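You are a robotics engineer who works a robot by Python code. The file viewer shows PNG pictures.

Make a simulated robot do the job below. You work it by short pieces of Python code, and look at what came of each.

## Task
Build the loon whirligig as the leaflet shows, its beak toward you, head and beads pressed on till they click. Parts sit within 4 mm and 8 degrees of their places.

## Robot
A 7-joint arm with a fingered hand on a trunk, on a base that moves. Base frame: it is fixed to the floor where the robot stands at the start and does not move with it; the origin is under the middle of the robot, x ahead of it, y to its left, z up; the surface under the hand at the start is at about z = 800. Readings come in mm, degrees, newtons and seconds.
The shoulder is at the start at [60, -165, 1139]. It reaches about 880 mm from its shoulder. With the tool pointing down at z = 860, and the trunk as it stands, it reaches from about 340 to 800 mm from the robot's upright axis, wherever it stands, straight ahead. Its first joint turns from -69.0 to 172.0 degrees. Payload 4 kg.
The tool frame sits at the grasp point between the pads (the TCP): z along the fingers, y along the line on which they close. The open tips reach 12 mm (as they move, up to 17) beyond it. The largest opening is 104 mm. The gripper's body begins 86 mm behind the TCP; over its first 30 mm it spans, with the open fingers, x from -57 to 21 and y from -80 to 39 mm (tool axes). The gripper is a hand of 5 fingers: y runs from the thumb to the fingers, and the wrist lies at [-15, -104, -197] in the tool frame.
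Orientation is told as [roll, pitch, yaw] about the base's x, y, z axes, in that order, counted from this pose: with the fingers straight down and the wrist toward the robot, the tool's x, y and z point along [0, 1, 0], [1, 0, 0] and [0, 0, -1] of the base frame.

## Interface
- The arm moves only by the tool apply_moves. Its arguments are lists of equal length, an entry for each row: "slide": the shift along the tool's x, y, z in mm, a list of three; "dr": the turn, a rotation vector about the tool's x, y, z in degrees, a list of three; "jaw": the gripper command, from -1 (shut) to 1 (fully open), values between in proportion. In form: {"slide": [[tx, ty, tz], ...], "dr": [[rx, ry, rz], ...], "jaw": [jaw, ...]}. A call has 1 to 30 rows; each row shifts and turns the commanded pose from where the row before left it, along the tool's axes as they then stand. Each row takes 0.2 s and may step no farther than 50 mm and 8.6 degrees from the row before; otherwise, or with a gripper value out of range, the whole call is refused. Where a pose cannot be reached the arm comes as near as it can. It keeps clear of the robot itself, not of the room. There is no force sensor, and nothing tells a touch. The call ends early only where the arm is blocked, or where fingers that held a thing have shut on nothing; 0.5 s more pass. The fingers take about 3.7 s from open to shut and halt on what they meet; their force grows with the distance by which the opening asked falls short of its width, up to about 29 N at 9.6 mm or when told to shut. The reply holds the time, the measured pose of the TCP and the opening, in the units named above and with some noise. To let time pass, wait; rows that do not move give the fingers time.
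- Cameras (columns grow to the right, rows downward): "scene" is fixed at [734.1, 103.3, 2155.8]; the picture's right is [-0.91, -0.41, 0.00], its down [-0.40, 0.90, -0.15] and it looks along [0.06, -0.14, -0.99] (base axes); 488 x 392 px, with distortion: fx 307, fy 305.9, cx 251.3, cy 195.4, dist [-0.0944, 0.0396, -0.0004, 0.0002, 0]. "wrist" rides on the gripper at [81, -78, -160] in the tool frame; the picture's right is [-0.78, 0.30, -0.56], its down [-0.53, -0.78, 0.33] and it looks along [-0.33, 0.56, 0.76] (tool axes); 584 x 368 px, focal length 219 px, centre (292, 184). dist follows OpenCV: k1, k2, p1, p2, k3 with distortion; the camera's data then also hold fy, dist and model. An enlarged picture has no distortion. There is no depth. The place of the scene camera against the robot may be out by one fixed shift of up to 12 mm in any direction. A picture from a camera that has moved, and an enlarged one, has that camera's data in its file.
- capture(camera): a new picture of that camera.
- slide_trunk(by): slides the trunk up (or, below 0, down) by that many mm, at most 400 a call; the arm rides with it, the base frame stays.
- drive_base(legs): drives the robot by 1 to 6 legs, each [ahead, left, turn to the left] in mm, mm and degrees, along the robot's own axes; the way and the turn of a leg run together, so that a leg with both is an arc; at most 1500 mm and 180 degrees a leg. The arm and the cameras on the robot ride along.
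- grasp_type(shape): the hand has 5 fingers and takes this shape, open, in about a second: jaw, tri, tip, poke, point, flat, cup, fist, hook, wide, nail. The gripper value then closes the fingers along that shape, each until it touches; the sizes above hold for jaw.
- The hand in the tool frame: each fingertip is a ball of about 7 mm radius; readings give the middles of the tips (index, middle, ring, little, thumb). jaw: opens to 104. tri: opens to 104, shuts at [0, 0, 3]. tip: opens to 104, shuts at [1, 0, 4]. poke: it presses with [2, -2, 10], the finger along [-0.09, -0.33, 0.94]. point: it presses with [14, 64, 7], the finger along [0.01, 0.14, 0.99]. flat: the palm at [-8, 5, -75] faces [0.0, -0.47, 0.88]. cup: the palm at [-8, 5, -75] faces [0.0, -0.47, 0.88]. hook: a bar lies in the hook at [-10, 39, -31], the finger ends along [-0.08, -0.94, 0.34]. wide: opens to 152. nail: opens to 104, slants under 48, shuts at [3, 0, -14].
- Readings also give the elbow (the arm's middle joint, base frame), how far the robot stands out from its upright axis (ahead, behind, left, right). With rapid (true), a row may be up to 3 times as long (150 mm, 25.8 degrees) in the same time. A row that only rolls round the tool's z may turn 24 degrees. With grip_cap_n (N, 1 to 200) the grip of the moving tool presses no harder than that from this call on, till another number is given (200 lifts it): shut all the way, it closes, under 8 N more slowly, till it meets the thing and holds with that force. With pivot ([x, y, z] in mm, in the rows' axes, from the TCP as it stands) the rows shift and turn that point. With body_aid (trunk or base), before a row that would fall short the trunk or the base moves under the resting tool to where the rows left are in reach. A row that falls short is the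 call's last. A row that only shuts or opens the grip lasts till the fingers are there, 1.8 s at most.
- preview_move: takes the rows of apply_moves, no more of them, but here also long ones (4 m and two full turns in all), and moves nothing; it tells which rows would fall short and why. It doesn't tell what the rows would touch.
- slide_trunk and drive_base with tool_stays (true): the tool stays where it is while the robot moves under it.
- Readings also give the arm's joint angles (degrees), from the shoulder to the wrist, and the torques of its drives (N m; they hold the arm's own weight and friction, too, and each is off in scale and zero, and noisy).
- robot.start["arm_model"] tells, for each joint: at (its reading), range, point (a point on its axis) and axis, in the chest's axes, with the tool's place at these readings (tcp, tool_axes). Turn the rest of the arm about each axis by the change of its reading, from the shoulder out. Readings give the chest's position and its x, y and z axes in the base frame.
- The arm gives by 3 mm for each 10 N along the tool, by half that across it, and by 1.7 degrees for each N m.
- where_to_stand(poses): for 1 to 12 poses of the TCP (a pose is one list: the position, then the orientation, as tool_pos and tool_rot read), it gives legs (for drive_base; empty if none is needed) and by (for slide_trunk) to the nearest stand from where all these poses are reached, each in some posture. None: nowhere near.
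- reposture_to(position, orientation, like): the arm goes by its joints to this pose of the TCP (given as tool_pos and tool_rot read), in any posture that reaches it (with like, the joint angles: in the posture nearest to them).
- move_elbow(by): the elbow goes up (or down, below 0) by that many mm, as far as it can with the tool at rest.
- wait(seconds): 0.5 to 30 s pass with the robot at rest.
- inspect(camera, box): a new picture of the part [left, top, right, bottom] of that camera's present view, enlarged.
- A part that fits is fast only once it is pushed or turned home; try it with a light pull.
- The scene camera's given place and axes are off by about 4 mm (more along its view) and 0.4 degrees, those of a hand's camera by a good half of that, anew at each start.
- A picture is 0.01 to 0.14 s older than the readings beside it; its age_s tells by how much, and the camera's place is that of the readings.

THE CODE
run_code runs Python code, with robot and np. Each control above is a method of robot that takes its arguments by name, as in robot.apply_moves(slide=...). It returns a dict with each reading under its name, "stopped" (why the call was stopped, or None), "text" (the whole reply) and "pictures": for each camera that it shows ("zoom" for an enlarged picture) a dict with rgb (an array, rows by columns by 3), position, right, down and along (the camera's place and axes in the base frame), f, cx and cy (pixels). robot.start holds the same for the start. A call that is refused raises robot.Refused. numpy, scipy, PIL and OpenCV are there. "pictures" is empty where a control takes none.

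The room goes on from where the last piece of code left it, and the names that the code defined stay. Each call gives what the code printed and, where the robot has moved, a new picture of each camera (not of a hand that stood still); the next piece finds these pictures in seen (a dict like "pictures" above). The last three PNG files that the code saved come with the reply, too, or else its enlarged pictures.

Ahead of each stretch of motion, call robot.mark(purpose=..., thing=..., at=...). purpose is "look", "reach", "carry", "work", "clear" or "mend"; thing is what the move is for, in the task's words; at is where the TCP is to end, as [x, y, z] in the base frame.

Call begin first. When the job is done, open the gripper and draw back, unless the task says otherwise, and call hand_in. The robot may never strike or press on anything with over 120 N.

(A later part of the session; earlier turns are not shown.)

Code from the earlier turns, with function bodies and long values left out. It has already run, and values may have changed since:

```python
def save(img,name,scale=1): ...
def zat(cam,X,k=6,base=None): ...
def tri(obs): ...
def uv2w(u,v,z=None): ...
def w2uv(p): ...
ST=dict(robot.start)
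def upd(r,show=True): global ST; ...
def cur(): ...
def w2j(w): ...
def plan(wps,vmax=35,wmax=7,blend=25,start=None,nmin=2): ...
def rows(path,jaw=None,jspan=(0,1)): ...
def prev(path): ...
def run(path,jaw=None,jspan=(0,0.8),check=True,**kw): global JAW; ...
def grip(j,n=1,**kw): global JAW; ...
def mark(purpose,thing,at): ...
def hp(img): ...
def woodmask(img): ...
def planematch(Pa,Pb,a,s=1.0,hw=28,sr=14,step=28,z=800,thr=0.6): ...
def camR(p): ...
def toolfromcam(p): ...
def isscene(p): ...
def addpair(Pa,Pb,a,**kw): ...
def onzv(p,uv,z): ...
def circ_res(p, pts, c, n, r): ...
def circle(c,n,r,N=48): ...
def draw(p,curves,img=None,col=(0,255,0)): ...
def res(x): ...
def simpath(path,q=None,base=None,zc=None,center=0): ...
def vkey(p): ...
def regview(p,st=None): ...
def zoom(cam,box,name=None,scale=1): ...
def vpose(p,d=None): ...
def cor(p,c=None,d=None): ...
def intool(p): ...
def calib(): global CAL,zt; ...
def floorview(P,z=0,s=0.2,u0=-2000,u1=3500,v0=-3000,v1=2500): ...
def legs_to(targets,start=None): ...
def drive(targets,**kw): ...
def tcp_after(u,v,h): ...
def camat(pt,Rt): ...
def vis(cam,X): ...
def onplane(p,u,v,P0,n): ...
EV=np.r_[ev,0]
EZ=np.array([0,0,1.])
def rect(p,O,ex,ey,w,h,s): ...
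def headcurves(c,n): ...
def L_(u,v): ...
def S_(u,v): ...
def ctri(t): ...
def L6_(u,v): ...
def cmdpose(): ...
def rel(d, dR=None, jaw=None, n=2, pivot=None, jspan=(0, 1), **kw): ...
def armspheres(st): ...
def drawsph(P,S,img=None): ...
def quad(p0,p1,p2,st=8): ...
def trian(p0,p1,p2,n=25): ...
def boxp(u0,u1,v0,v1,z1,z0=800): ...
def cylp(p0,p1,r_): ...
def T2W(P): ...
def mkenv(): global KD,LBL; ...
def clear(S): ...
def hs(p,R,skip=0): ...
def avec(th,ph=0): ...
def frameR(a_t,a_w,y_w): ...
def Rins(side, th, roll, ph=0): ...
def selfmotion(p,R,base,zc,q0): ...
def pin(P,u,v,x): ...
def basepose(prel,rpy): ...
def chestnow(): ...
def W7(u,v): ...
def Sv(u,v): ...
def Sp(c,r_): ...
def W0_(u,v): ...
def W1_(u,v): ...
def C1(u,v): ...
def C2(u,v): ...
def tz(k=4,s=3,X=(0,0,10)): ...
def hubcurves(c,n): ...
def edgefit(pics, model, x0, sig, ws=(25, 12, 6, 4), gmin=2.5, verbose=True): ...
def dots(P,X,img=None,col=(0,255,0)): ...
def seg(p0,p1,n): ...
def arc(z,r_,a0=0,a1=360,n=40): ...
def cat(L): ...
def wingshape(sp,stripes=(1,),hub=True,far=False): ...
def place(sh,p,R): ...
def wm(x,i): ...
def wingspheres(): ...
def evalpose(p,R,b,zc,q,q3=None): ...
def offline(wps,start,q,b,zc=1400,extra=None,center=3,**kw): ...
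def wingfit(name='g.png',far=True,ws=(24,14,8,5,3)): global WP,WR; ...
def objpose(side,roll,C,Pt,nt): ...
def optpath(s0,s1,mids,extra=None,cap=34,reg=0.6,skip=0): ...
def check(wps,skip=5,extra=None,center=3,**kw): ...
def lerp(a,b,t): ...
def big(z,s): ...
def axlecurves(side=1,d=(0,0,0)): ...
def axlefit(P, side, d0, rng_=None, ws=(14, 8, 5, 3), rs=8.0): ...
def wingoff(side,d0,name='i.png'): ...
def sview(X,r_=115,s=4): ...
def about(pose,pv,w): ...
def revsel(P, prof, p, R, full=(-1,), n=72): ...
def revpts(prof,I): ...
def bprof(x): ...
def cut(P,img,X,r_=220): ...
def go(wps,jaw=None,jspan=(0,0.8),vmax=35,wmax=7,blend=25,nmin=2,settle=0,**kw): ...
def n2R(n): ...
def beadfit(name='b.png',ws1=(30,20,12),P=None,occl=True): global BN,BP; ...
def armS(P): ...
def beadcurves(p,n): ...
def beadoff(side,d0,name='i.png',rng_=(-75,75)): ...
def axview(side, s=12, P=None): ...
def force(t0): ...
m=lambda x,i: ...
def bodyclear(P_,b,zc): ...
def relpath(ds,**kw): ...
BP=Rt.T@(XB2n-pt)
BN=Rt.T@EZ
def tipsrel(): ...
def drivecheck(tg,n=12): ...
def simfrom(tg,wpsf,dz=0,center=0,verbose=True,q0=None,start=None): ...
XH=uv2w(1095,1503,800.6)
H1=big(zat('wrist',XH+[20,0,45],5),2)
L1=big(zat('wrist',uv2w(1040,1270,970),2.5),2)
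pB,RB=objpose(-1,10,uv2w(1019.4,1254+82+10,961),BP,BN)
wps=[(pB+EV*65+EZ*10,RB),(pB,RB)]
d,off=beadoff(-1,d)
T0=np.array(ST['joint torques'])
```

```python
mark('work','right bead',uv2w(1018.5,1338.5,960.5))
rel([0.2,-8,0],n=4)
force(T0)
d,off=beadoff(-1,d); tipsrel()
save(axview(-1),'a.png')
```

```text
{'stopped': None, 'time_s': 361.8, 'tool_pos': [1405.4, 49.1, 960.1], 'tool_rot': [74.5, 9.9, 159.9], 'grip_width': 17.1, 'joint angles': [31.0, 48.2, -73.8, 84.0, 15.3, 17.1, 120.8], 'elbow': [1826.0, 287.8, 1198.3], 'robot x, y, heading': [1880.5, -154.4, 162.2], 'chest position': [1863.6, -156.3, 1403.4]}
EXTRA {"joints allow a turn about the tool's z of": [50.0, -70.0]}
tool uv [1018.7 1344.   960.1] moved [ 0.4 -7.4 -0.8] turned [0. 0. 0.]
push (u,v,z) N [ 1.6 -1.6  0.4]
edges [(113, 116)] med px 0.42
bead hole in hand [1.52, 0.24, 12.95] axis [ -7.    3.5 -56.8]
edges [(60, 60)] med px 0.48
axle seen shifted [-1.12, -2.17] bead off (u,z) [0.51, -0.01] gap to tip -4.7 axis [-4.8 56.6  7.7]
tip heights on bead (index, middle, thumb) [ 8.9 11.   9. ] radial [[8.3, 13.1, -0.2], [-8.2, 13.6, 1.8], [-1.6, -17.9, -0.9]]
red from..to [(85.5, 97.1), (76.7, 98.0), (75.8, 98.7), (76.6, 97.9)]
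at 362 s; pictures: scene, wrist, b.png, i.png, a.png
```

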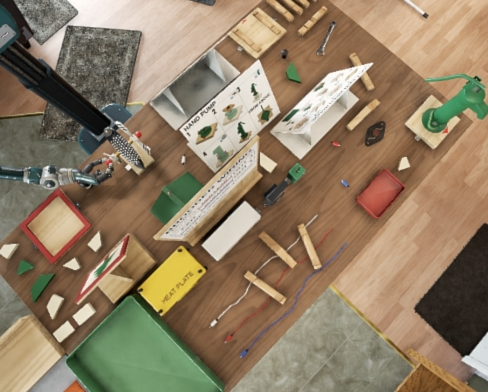

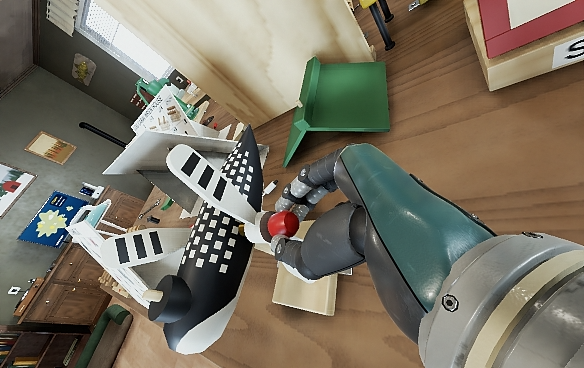

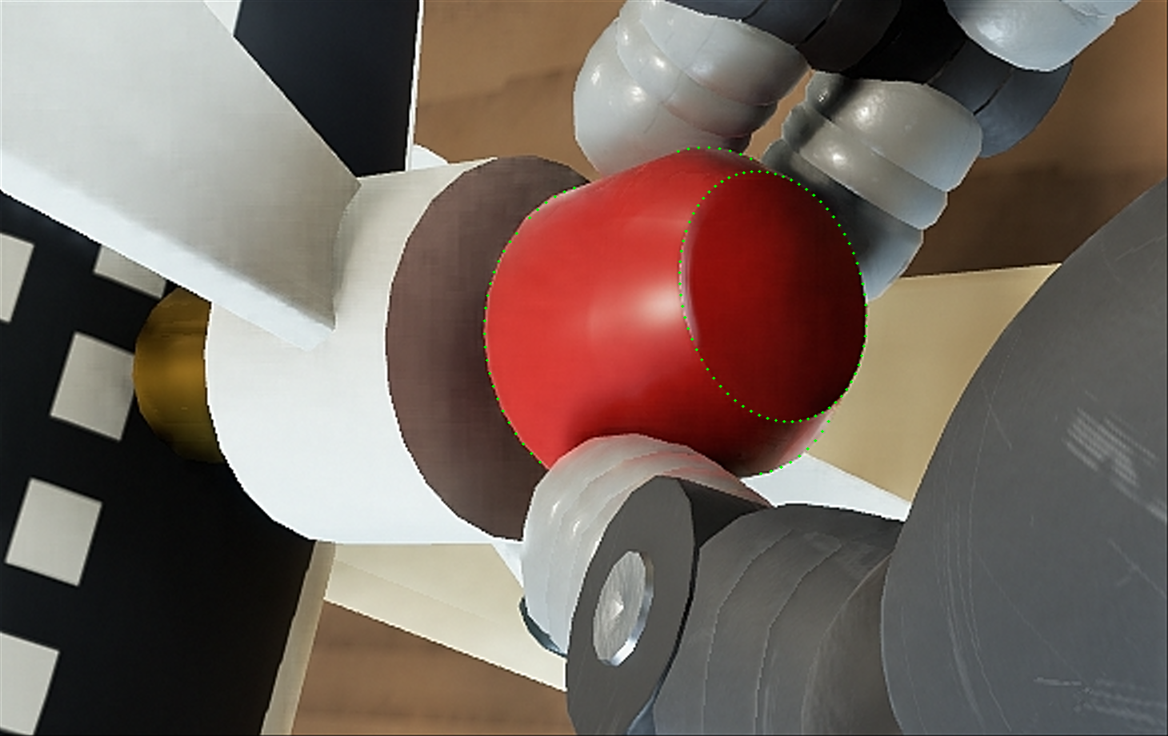

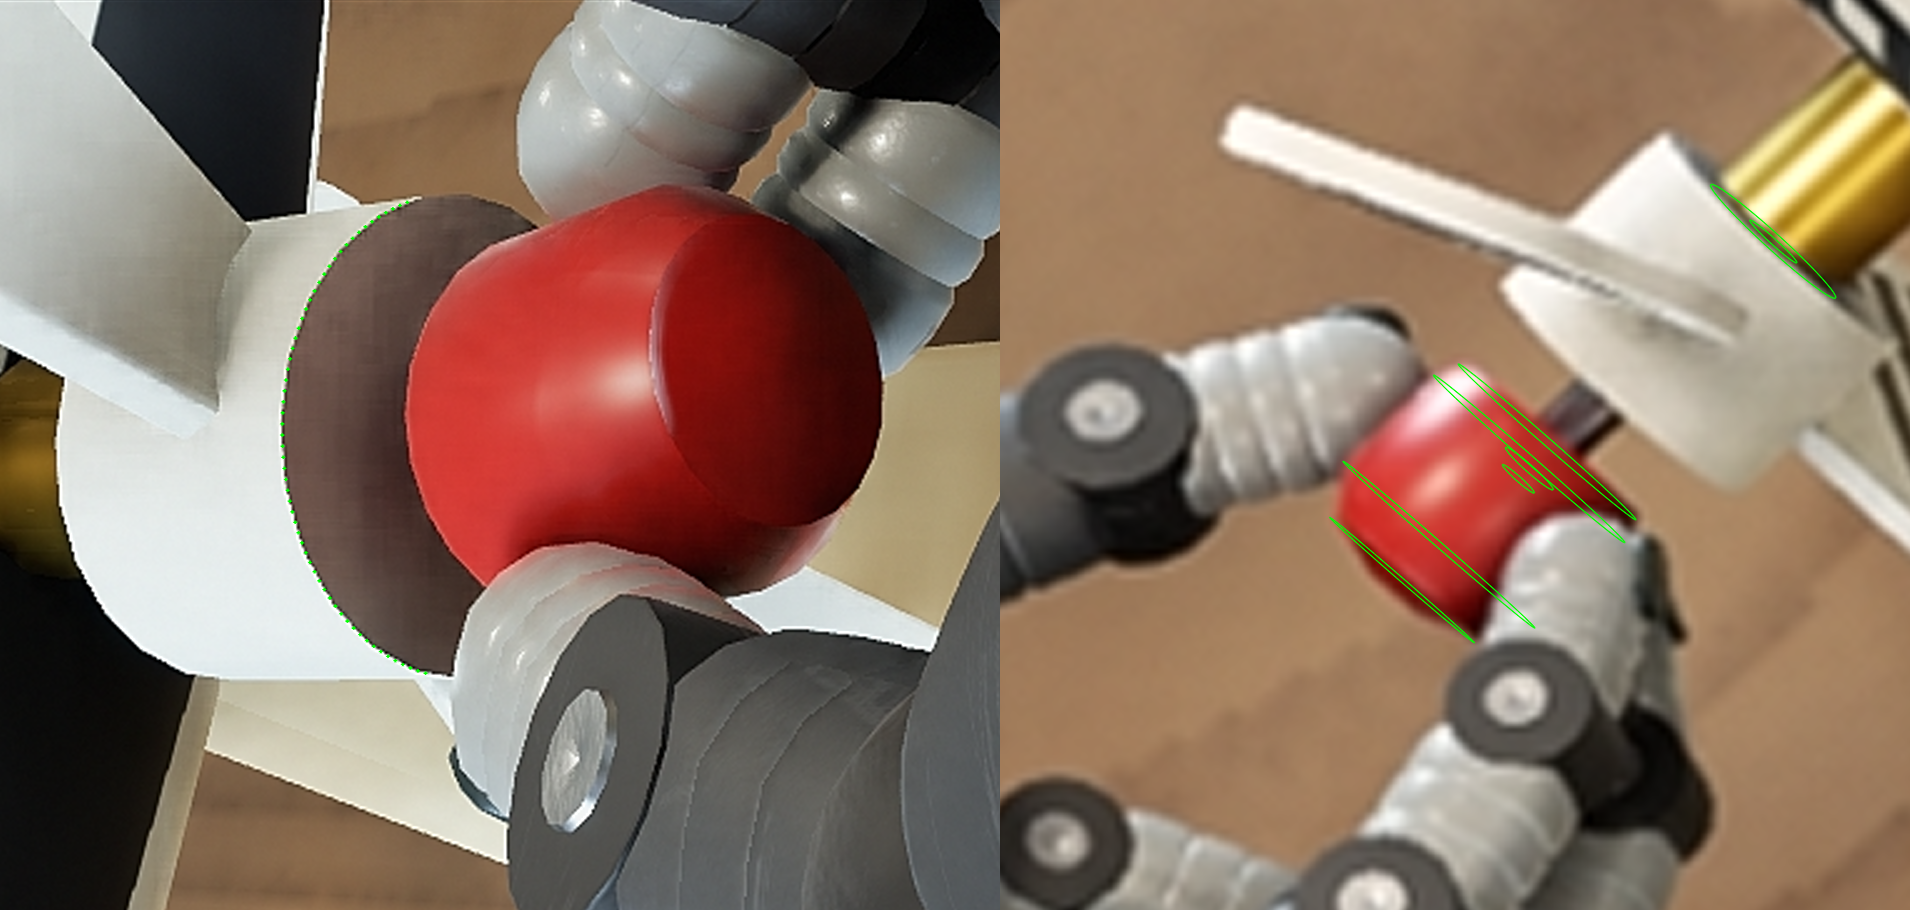

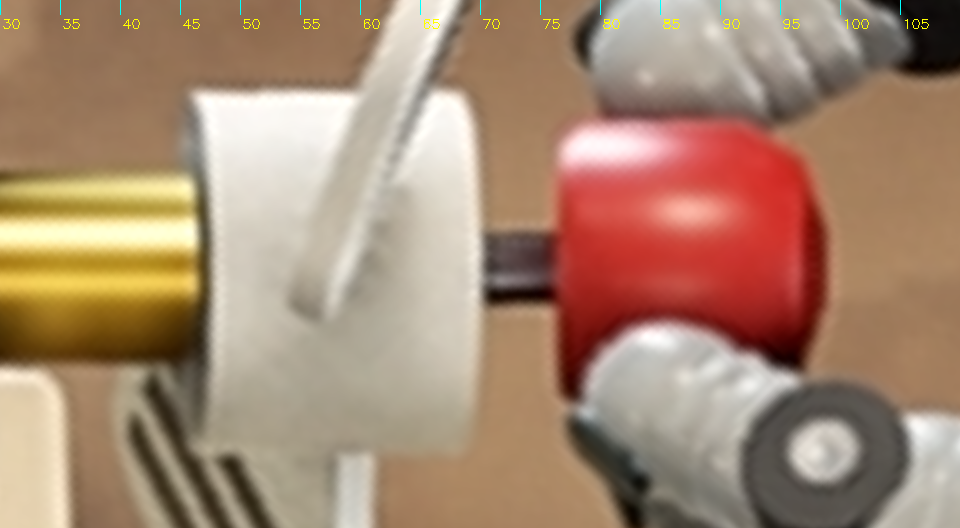

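```python
rel([0.0,-2.5,-1.4],n=3)
force(T0)
d,off=beadoff(-1,d); tipsrel(); print(ST['fingertips'])
save(axview(-1),'a.png')
```

```text
{'stopped': None, 'time_s': 362.7, 'tool_pos': [1403.5, 47.5, 959.9], 'tool_rot': [74.5, 9.9, 159.9], 'grip_width': 17.2, 'joint angles': [30.9, 47.8, -73.8, 83.7, 15.3, 17.1, 120.7], 'elbow': [1825.9, 282.0, 1199.4], 'robot x, y, heading': [1880.5, -154.5, 162.2], 'chest position': [1863.7, -156.6, 1403.4]}
EXTRA {"joints allow a turn about the tool's z of": [50.0, -70.0]}
tool uv [1017.5 1341.9  959.9] moved [-1.2 -2.2 -0.2] turned [0. 0. 0.]
push (u,v,z) N [-1.9 -2.4 -2.7]
edges [(110, 113)] med px 0.37
bead hole in hand [2.82, 0.2, 12.7] axis [-11.2   2.  -56.2]
edges [(60, 60)] med px 0.38
axle seen shifted [-1.83, -1.21] bead off (u,z) [0.52, -0.1] gap to tip -6.9 axis [-2.5 57.1  3.8]
tip heights on bead (index, middle, thumb) [ 7.8 11.2  8.8] radial [[6.9, 14.2, -0.9], [-10.2, 13.6, 2.5], [-0.6, -17.1, -0.5]]
[[8.2, 14.7, 4.2], [-9.6, 14.2, 4.2], [-24.4, -3.7, -63.4], [-36.0, -6.0, -70.7], [0.5, -16.6, 3.6]]
red from..to [(82.8, 94.6), (74.3, 95.5), (74.8, 96.3), (74.4, 95.6)]
at 363 s; pictures: scene, wrist, b.png, i.png, a.png
```

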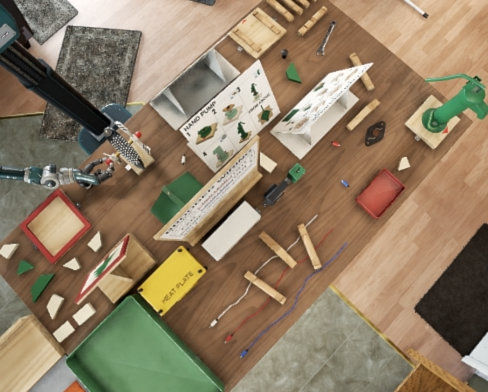

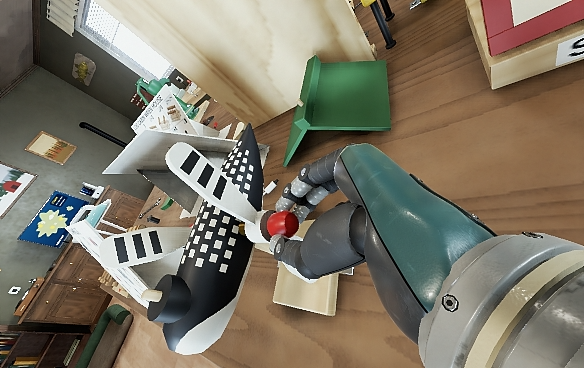

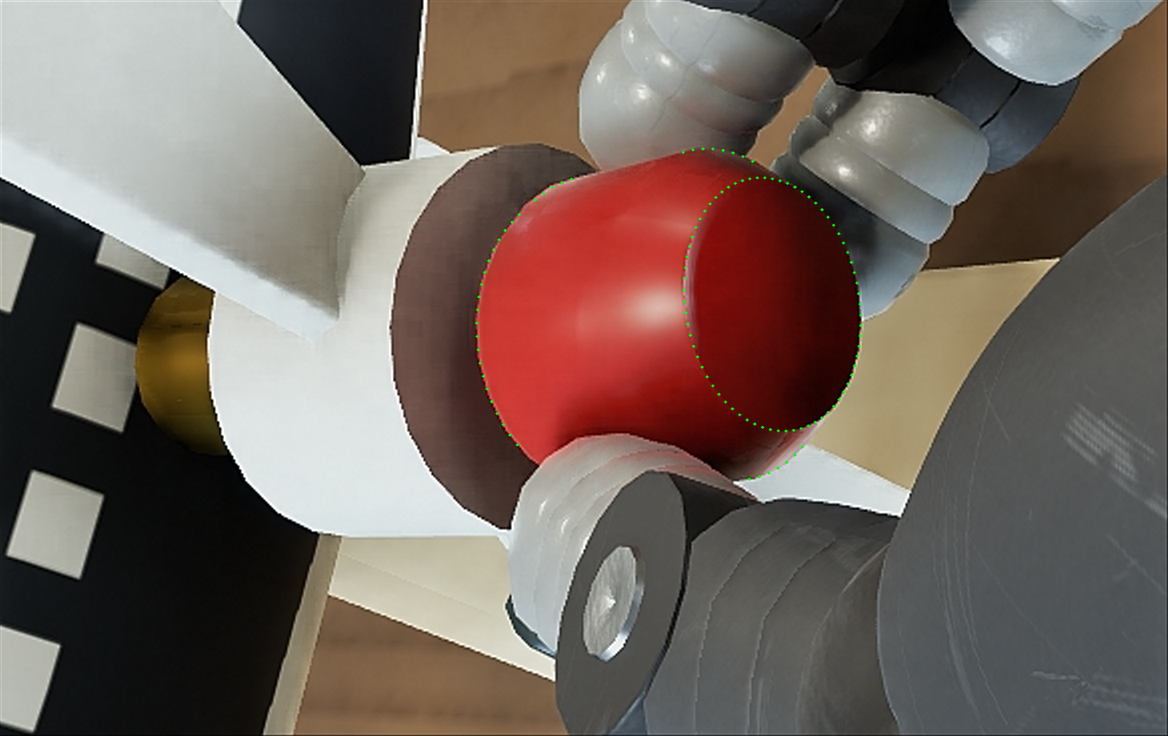

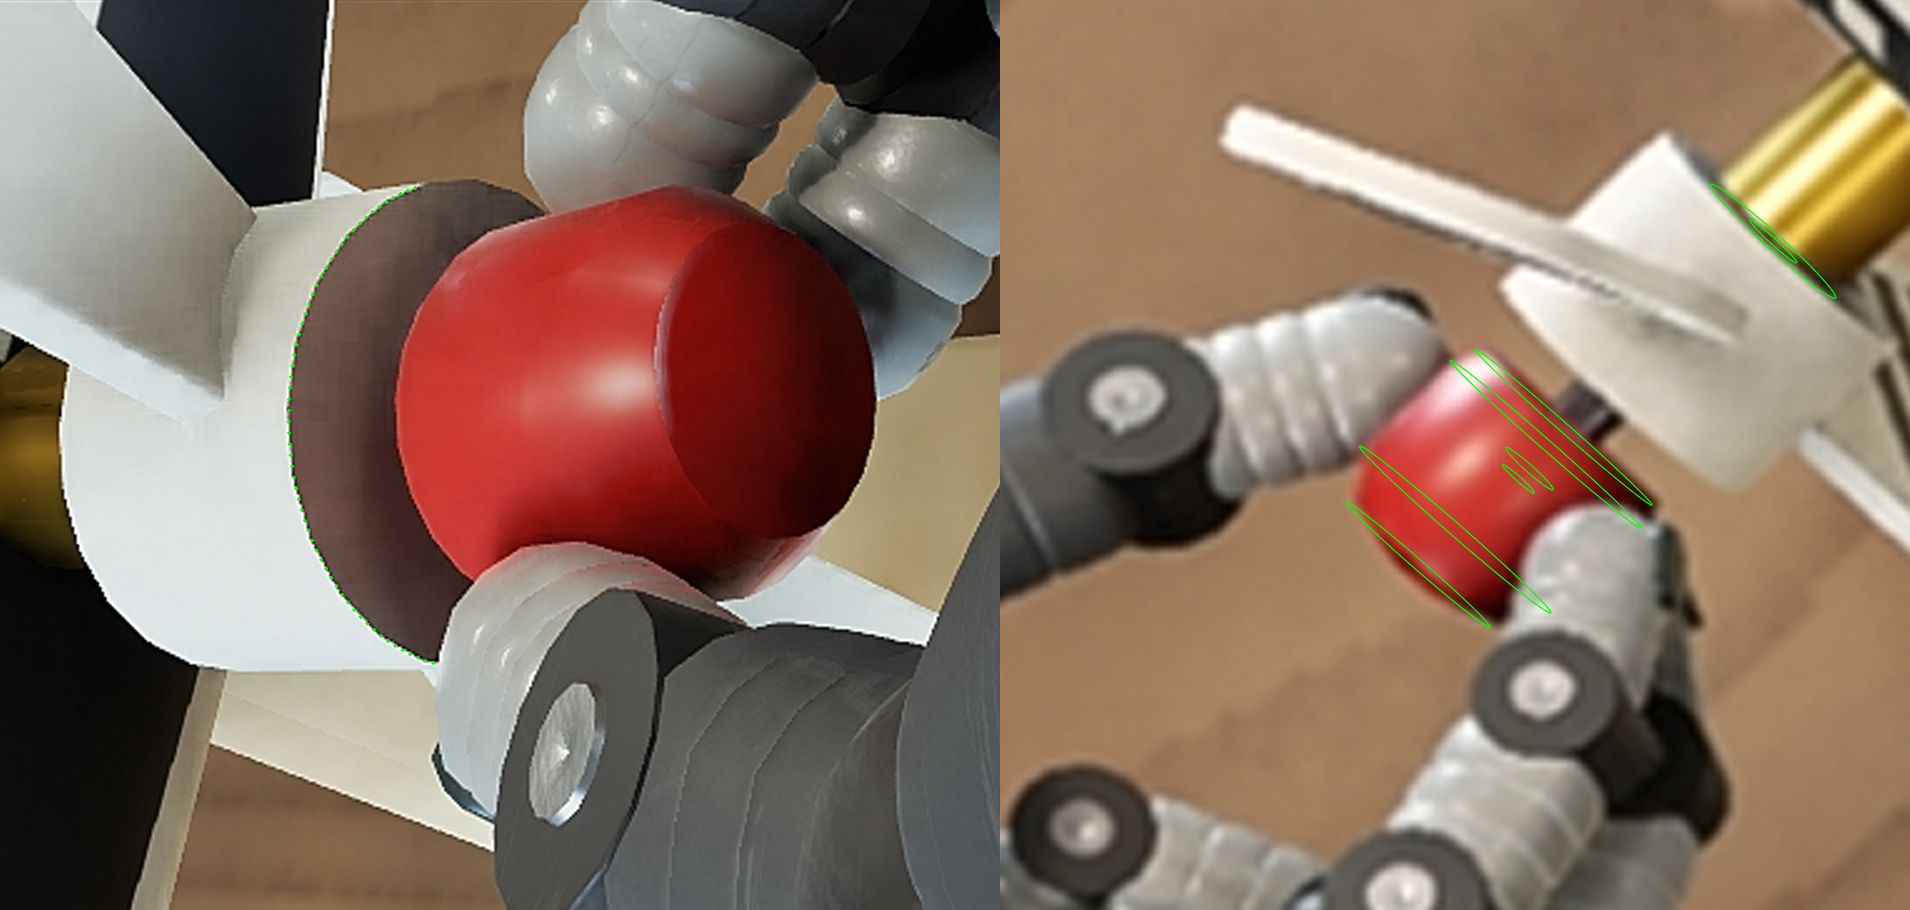

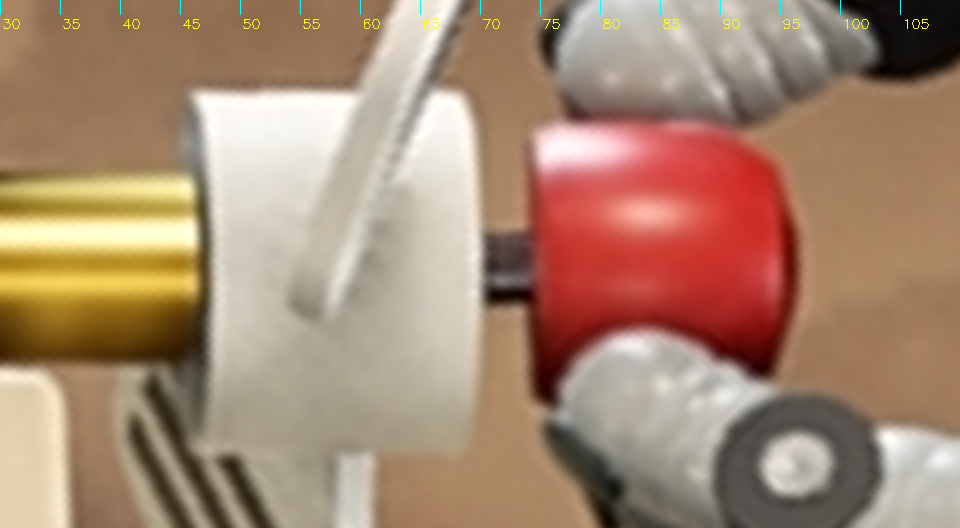

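```python
relpath([[0,0,0],[0,-1,-0.2],[0,-1.5,-0.2],[0,-1.5,0],[0,-1,0]],grip_cap_n=28)
force(T0)
d,off=beadoff(-1,d); tipsrel(); print(ST['fingertips'])
save(axview(-1),'a.png')
```

```text
{'stopped': None, 'time_s': 363.9, 'tool_pos': [1405.3, 43.8, 959.7], 'tool_rot': [74.4, 10.0, 159.8], 'grip_width': 15.2, 'joint angles': [30.7, 47.4, -73.5, 83.9, 15.3, 16.4, 120.4], 'elbow': [1823.1, 283.5, 1197.6], 'robot x, y, heading': [1880.5, -154.4, 162.2], 'chest position': [1864.0, -156.0, 1403.4]}
EXTRA {"joints allow a turn about the tool's z of": [50.0, -70.0]}
tool uv [1020.4 1339.   959.7] moved [ 3.  -2.9 -0.2]
push (u,v,z) N [ 1.1 -3.1 -0.2]
edges [(109, 113)] med px 0.39
bead hole in hand [3.22, 0.34, 11.87] axis [-10.5   3.1 -56.2]
edges [(58, 60)] med px 0.41
axle seen shifted [-0.7, -1.35] bead off (u,z) [0.51, 0.13] gap to tip -9.2 axis [-3.7 57.   4.3]
tip heights on bead (index, middle, thumb) [ 7.6 10.9  9.4] radial [[7.4, 14.2, -0.6], [-9.9, 11.9, 2.5], [-1.7, -16.6, -0.6]]
[[9.2, 15.0, 3.8], [-8.7, 12.8, 3.7], [-25.1, -4.6, -65.3], [-37.1, -4.9, -70.7], [-0.2, -15.7, 2.0]]
red from..to [(80.8, 91.7), (71.8, 92.8), (71.0, 93.5), (71.7, 92.8)]
at 364 s; pictures: scene, wrist, b.png, i.png, a.png
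```

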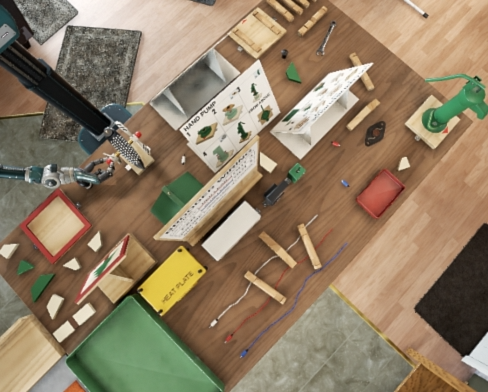

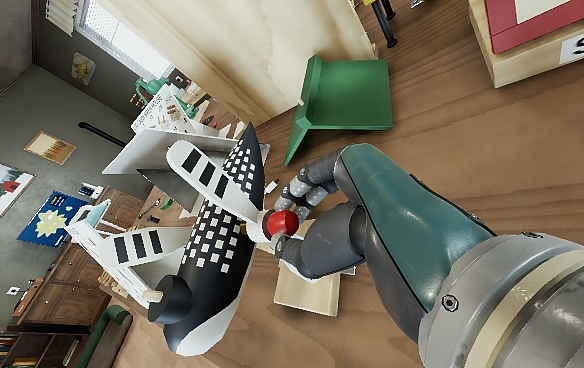

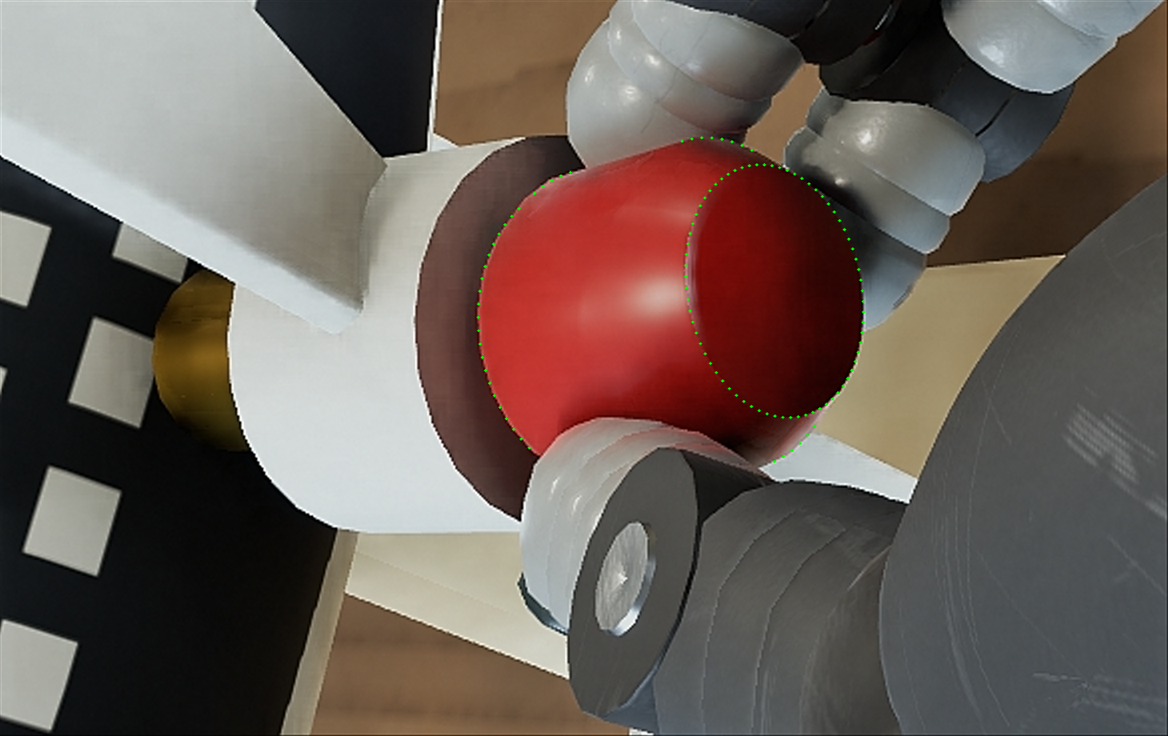

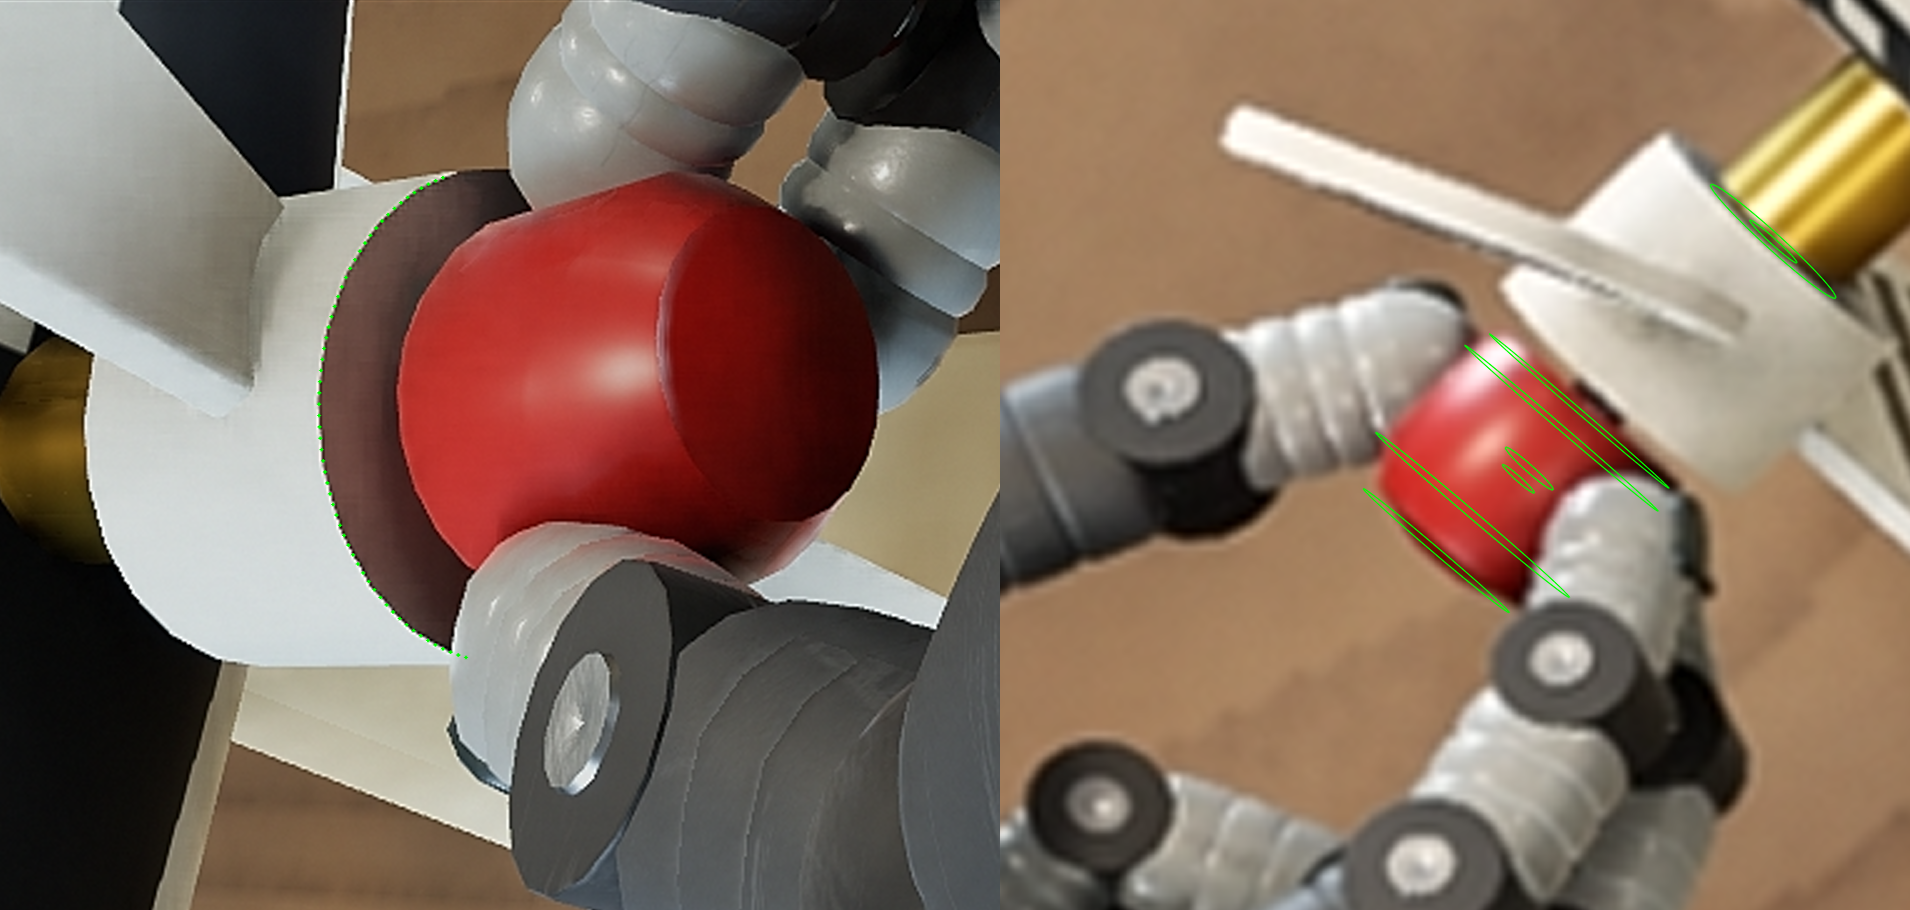

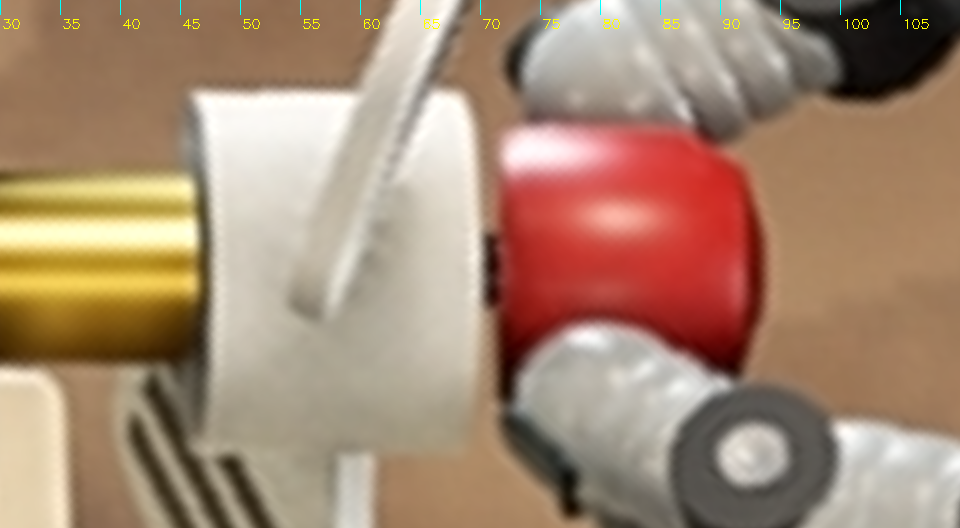

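```python
A0=axview(-1)
relpath([[0,-1.5,-0.2],[0,-1.5,-0.1],[0,-1.5,0],[0,-1,0],[0,-0.5,0]])
force(T0)
d,off=beadoff(-1,d,rng_=(-55,55)); tipsrel(); print(ST['fingertips'])
A1=axview(-1); save(np.vstack([A0,A1]),'a.png')
```

```text
red from..to [(80.8, 91.7), (71.8, 92.8), (71.0, 93.4), (71.7, 92.8)]
{'stopped': None, 'time_s': 365.0, 'tool_pos': [1403.5, 40.9, 956.6], 'tool_rot': [74.4, 10.0, 159.6], 'grip_width': 13.9, 'joint angles': [30.6, 46.9, -73.3, 83.9, 15.3, 15.7, 120.1], 'elbow': [1823.6, 281.6, 1193.4], 'robot x, y, heading': [1880.6, -154.2, 162.1], 'chest position': [1864.7, -153.4, 1403.8]}
EXTRA {"joints allow a turn about the tool's z of": [50.0, -80.0]}
tool uv [1019.7 1335.7  956.6] moved [-0.7 -3.3 -3.1]
push (u,v,z) N [ 0.8 -7.1  0.5]
edges [(111, 113)] med px 0.32
bead hole in hand [3.5, 0.04, 11.08] axis [-10.9   2.6 -56.2]
edges [(60, 60)] med px 0.44
axle seen shifted [0.4, -1.39] bead off (u,z) [0.05, -0.89] gap to tip -11.8 axis [-3.  57.1  4.1]
tip heights on bead (index, middle, thumb) [ 7.1 10.5  8.9] radial [[7.5, 13.4, -0.9], [-9.8, 11.5, 2.4], [-2.0, -16.1, -0.3]]
[[9.7, 13.8, 3.3], [-8.3, 12.0, 3.2], [-24.9, -4.1, -66.2], [-37.1, -4.9, -70.7], [-0.2, -15.7, 2.0]]
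red from..to [(79.5, 90.2), (70.6, 91.3), (70.8, 92.1), (70.8, 91.5)]
at 365 s; pictures: scene, wrist, b.png, i.png, a.png
```

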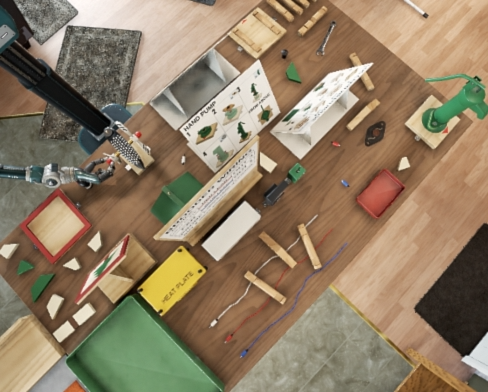

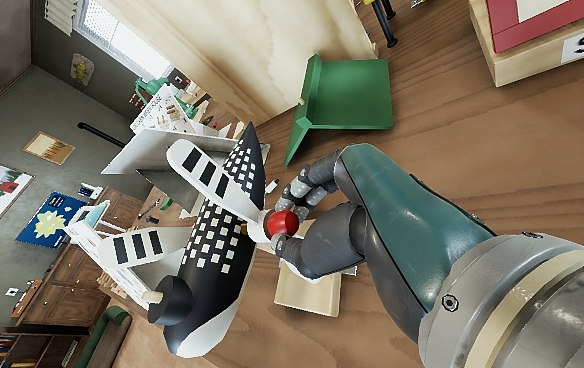

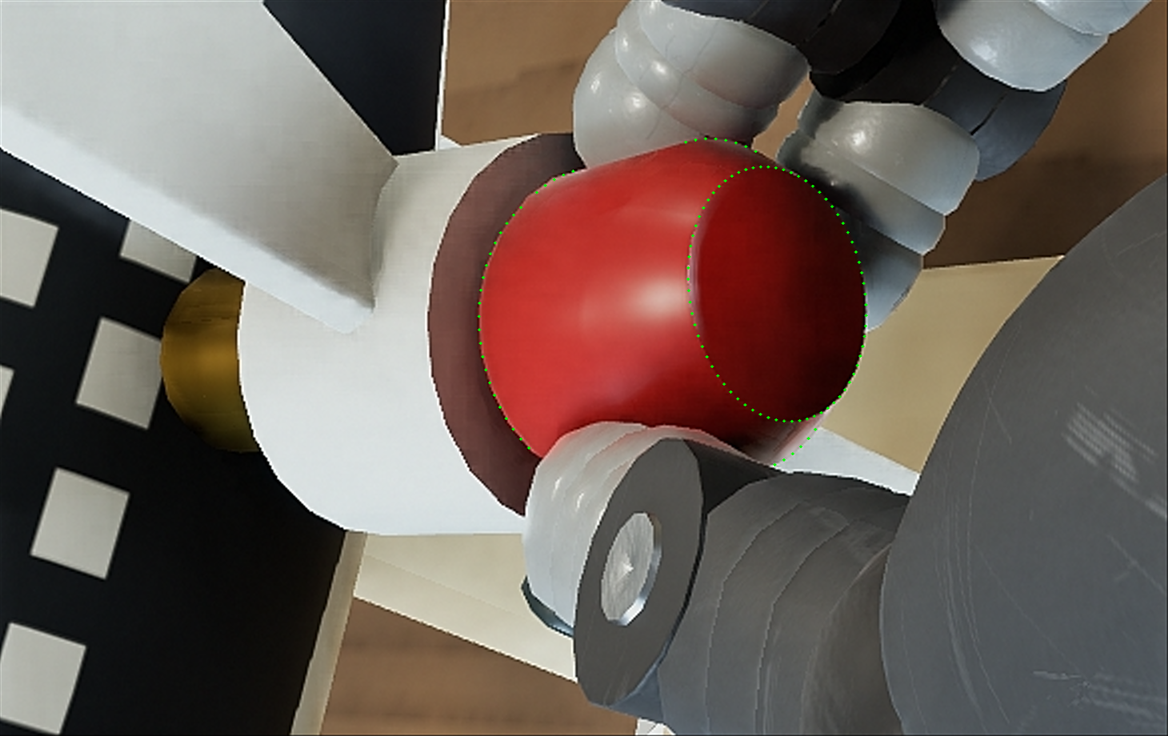

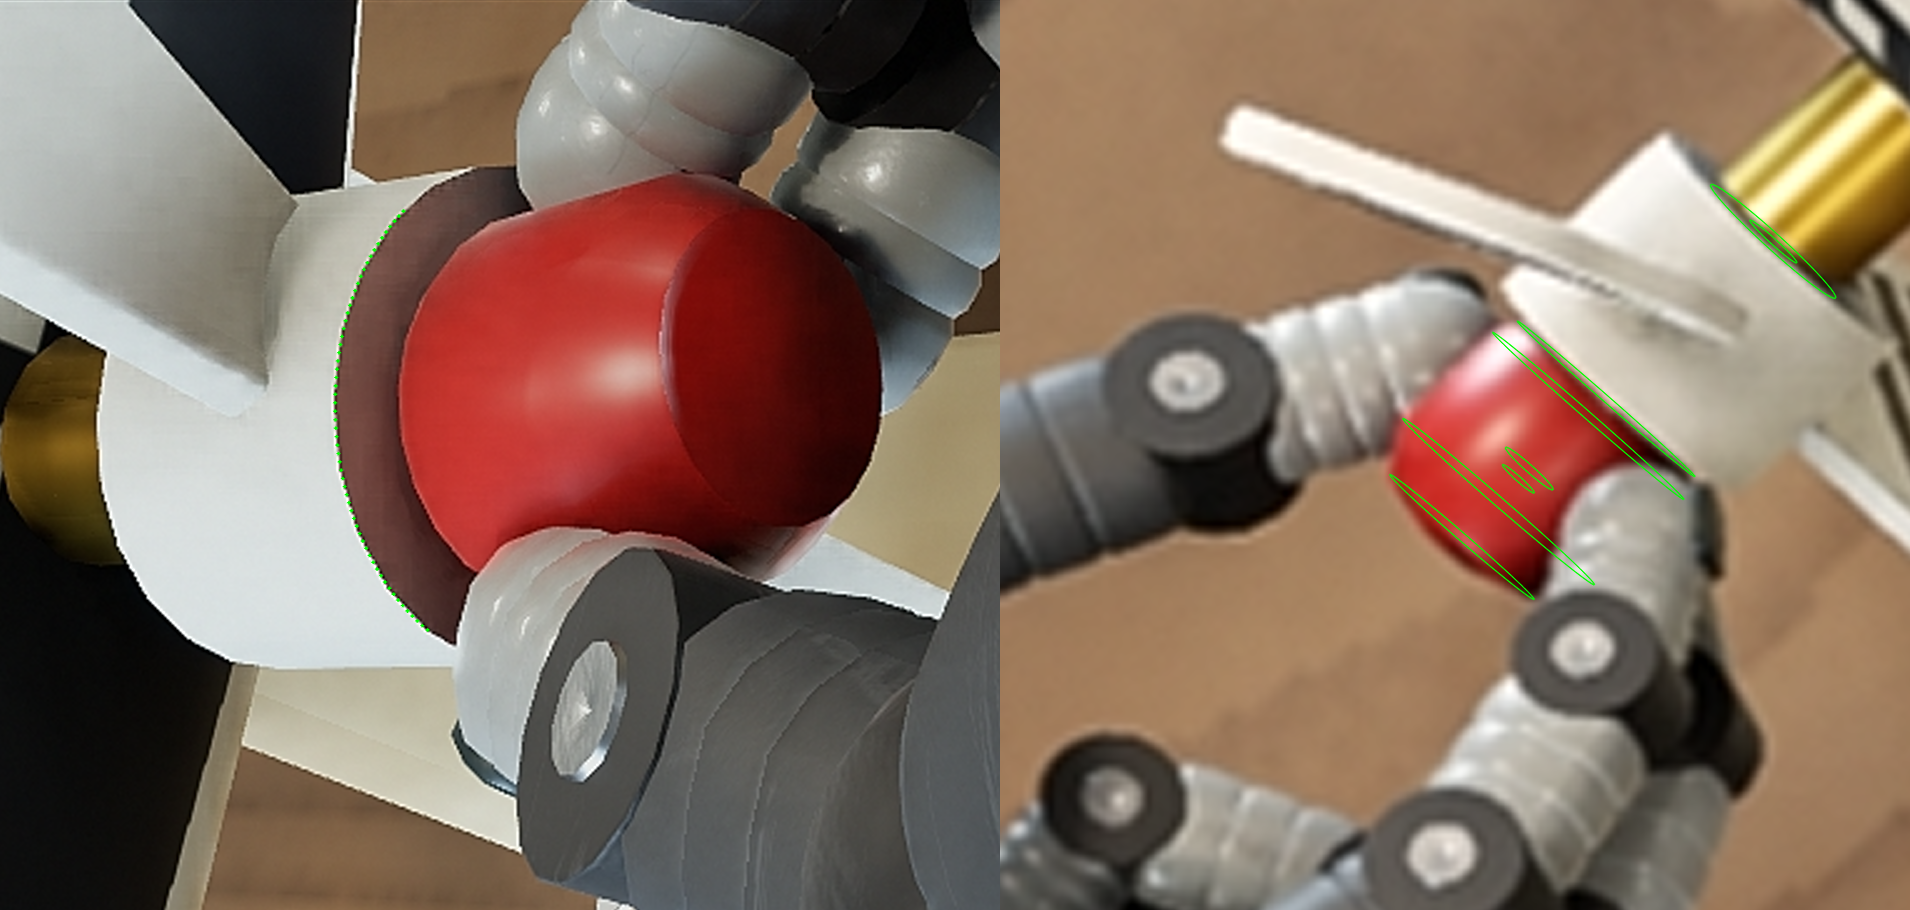

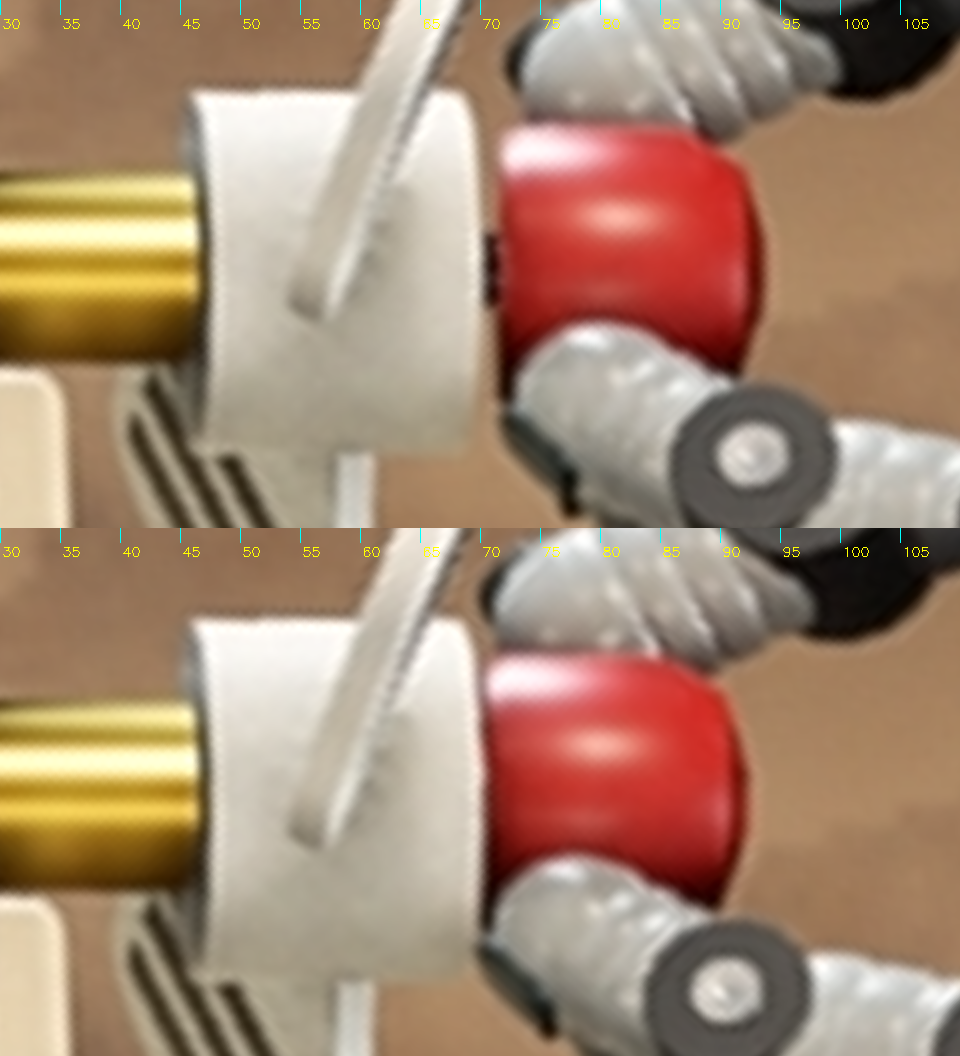

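```python
relpath([[0,-2,0.1],[0,-2,0.1],[0,-2,0.1],[0,-1,0]])
force(T0)
d,off=beadoff(-1,d,rng_=(-55,55)); tipsrel(); print(ST['fingertips'])
A2=axview(-1); save(np.vstack([A1,A2]),'a.png')
```

```text
{'stopped': None, 'time_s': 366.0, 'tool_pos': [1402.3, 40.8, 958.3], 'tool_rot': [74.2, 9.9, 159.4], 'grip_width': 13.9, 'joint angles': [30.4, 46.5, -72.9, 84.2, 15.4, 14.7, 119.7], 'elbow': [1822.8, 280.4, 1193.2], 'robot x, y, heading': [1880.7, -154.2, 162.1], 'chest position': [1865.7, -151.0, 1404.1]}
EXTRA {"joints allow a turn about the tool's z of": [50.0, -80.0]}
tool uv [1018.7 1335.2  958.3] moved [-1.1 -0.5  1.7]
push (u,v,z) N [  2.2 -11.5   3.2]
edges [(106, 110)] med px 0.37
bead hole in hand [4.07, -0.32, 8.94] axis [-13.6   1.7 -55.6]
edges [(60, 60)] med px 0.39
axle seen shifted [-1.56, -1.46] bead off (u,z) [0.25, 0.47] gap to tip -11.1 axis [-1.4 57.3  1.7]
tip heights on bead (index, middle, thumb) [4.6 9.6 7.1] radial [[6.7, 14.0, -1.2], [-10.1, 10.5, 2.8], [-3.2, -14.1, 0.4]]
[[9.7, 13.8, 3.3], [-8.3, 10.5, 2.4], [-24.9, -4.1, -66.2], [-37.1, -4.9, -70.7], [-0.8, -14.2, 2.4]]
red from..to [(78.2, 89.8), (70.4, 90.8), (70.6, 91.6), (70.6, 90.9)]
at 366 s; pictures: scene, wrist, b.png, i.png, a.png
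```

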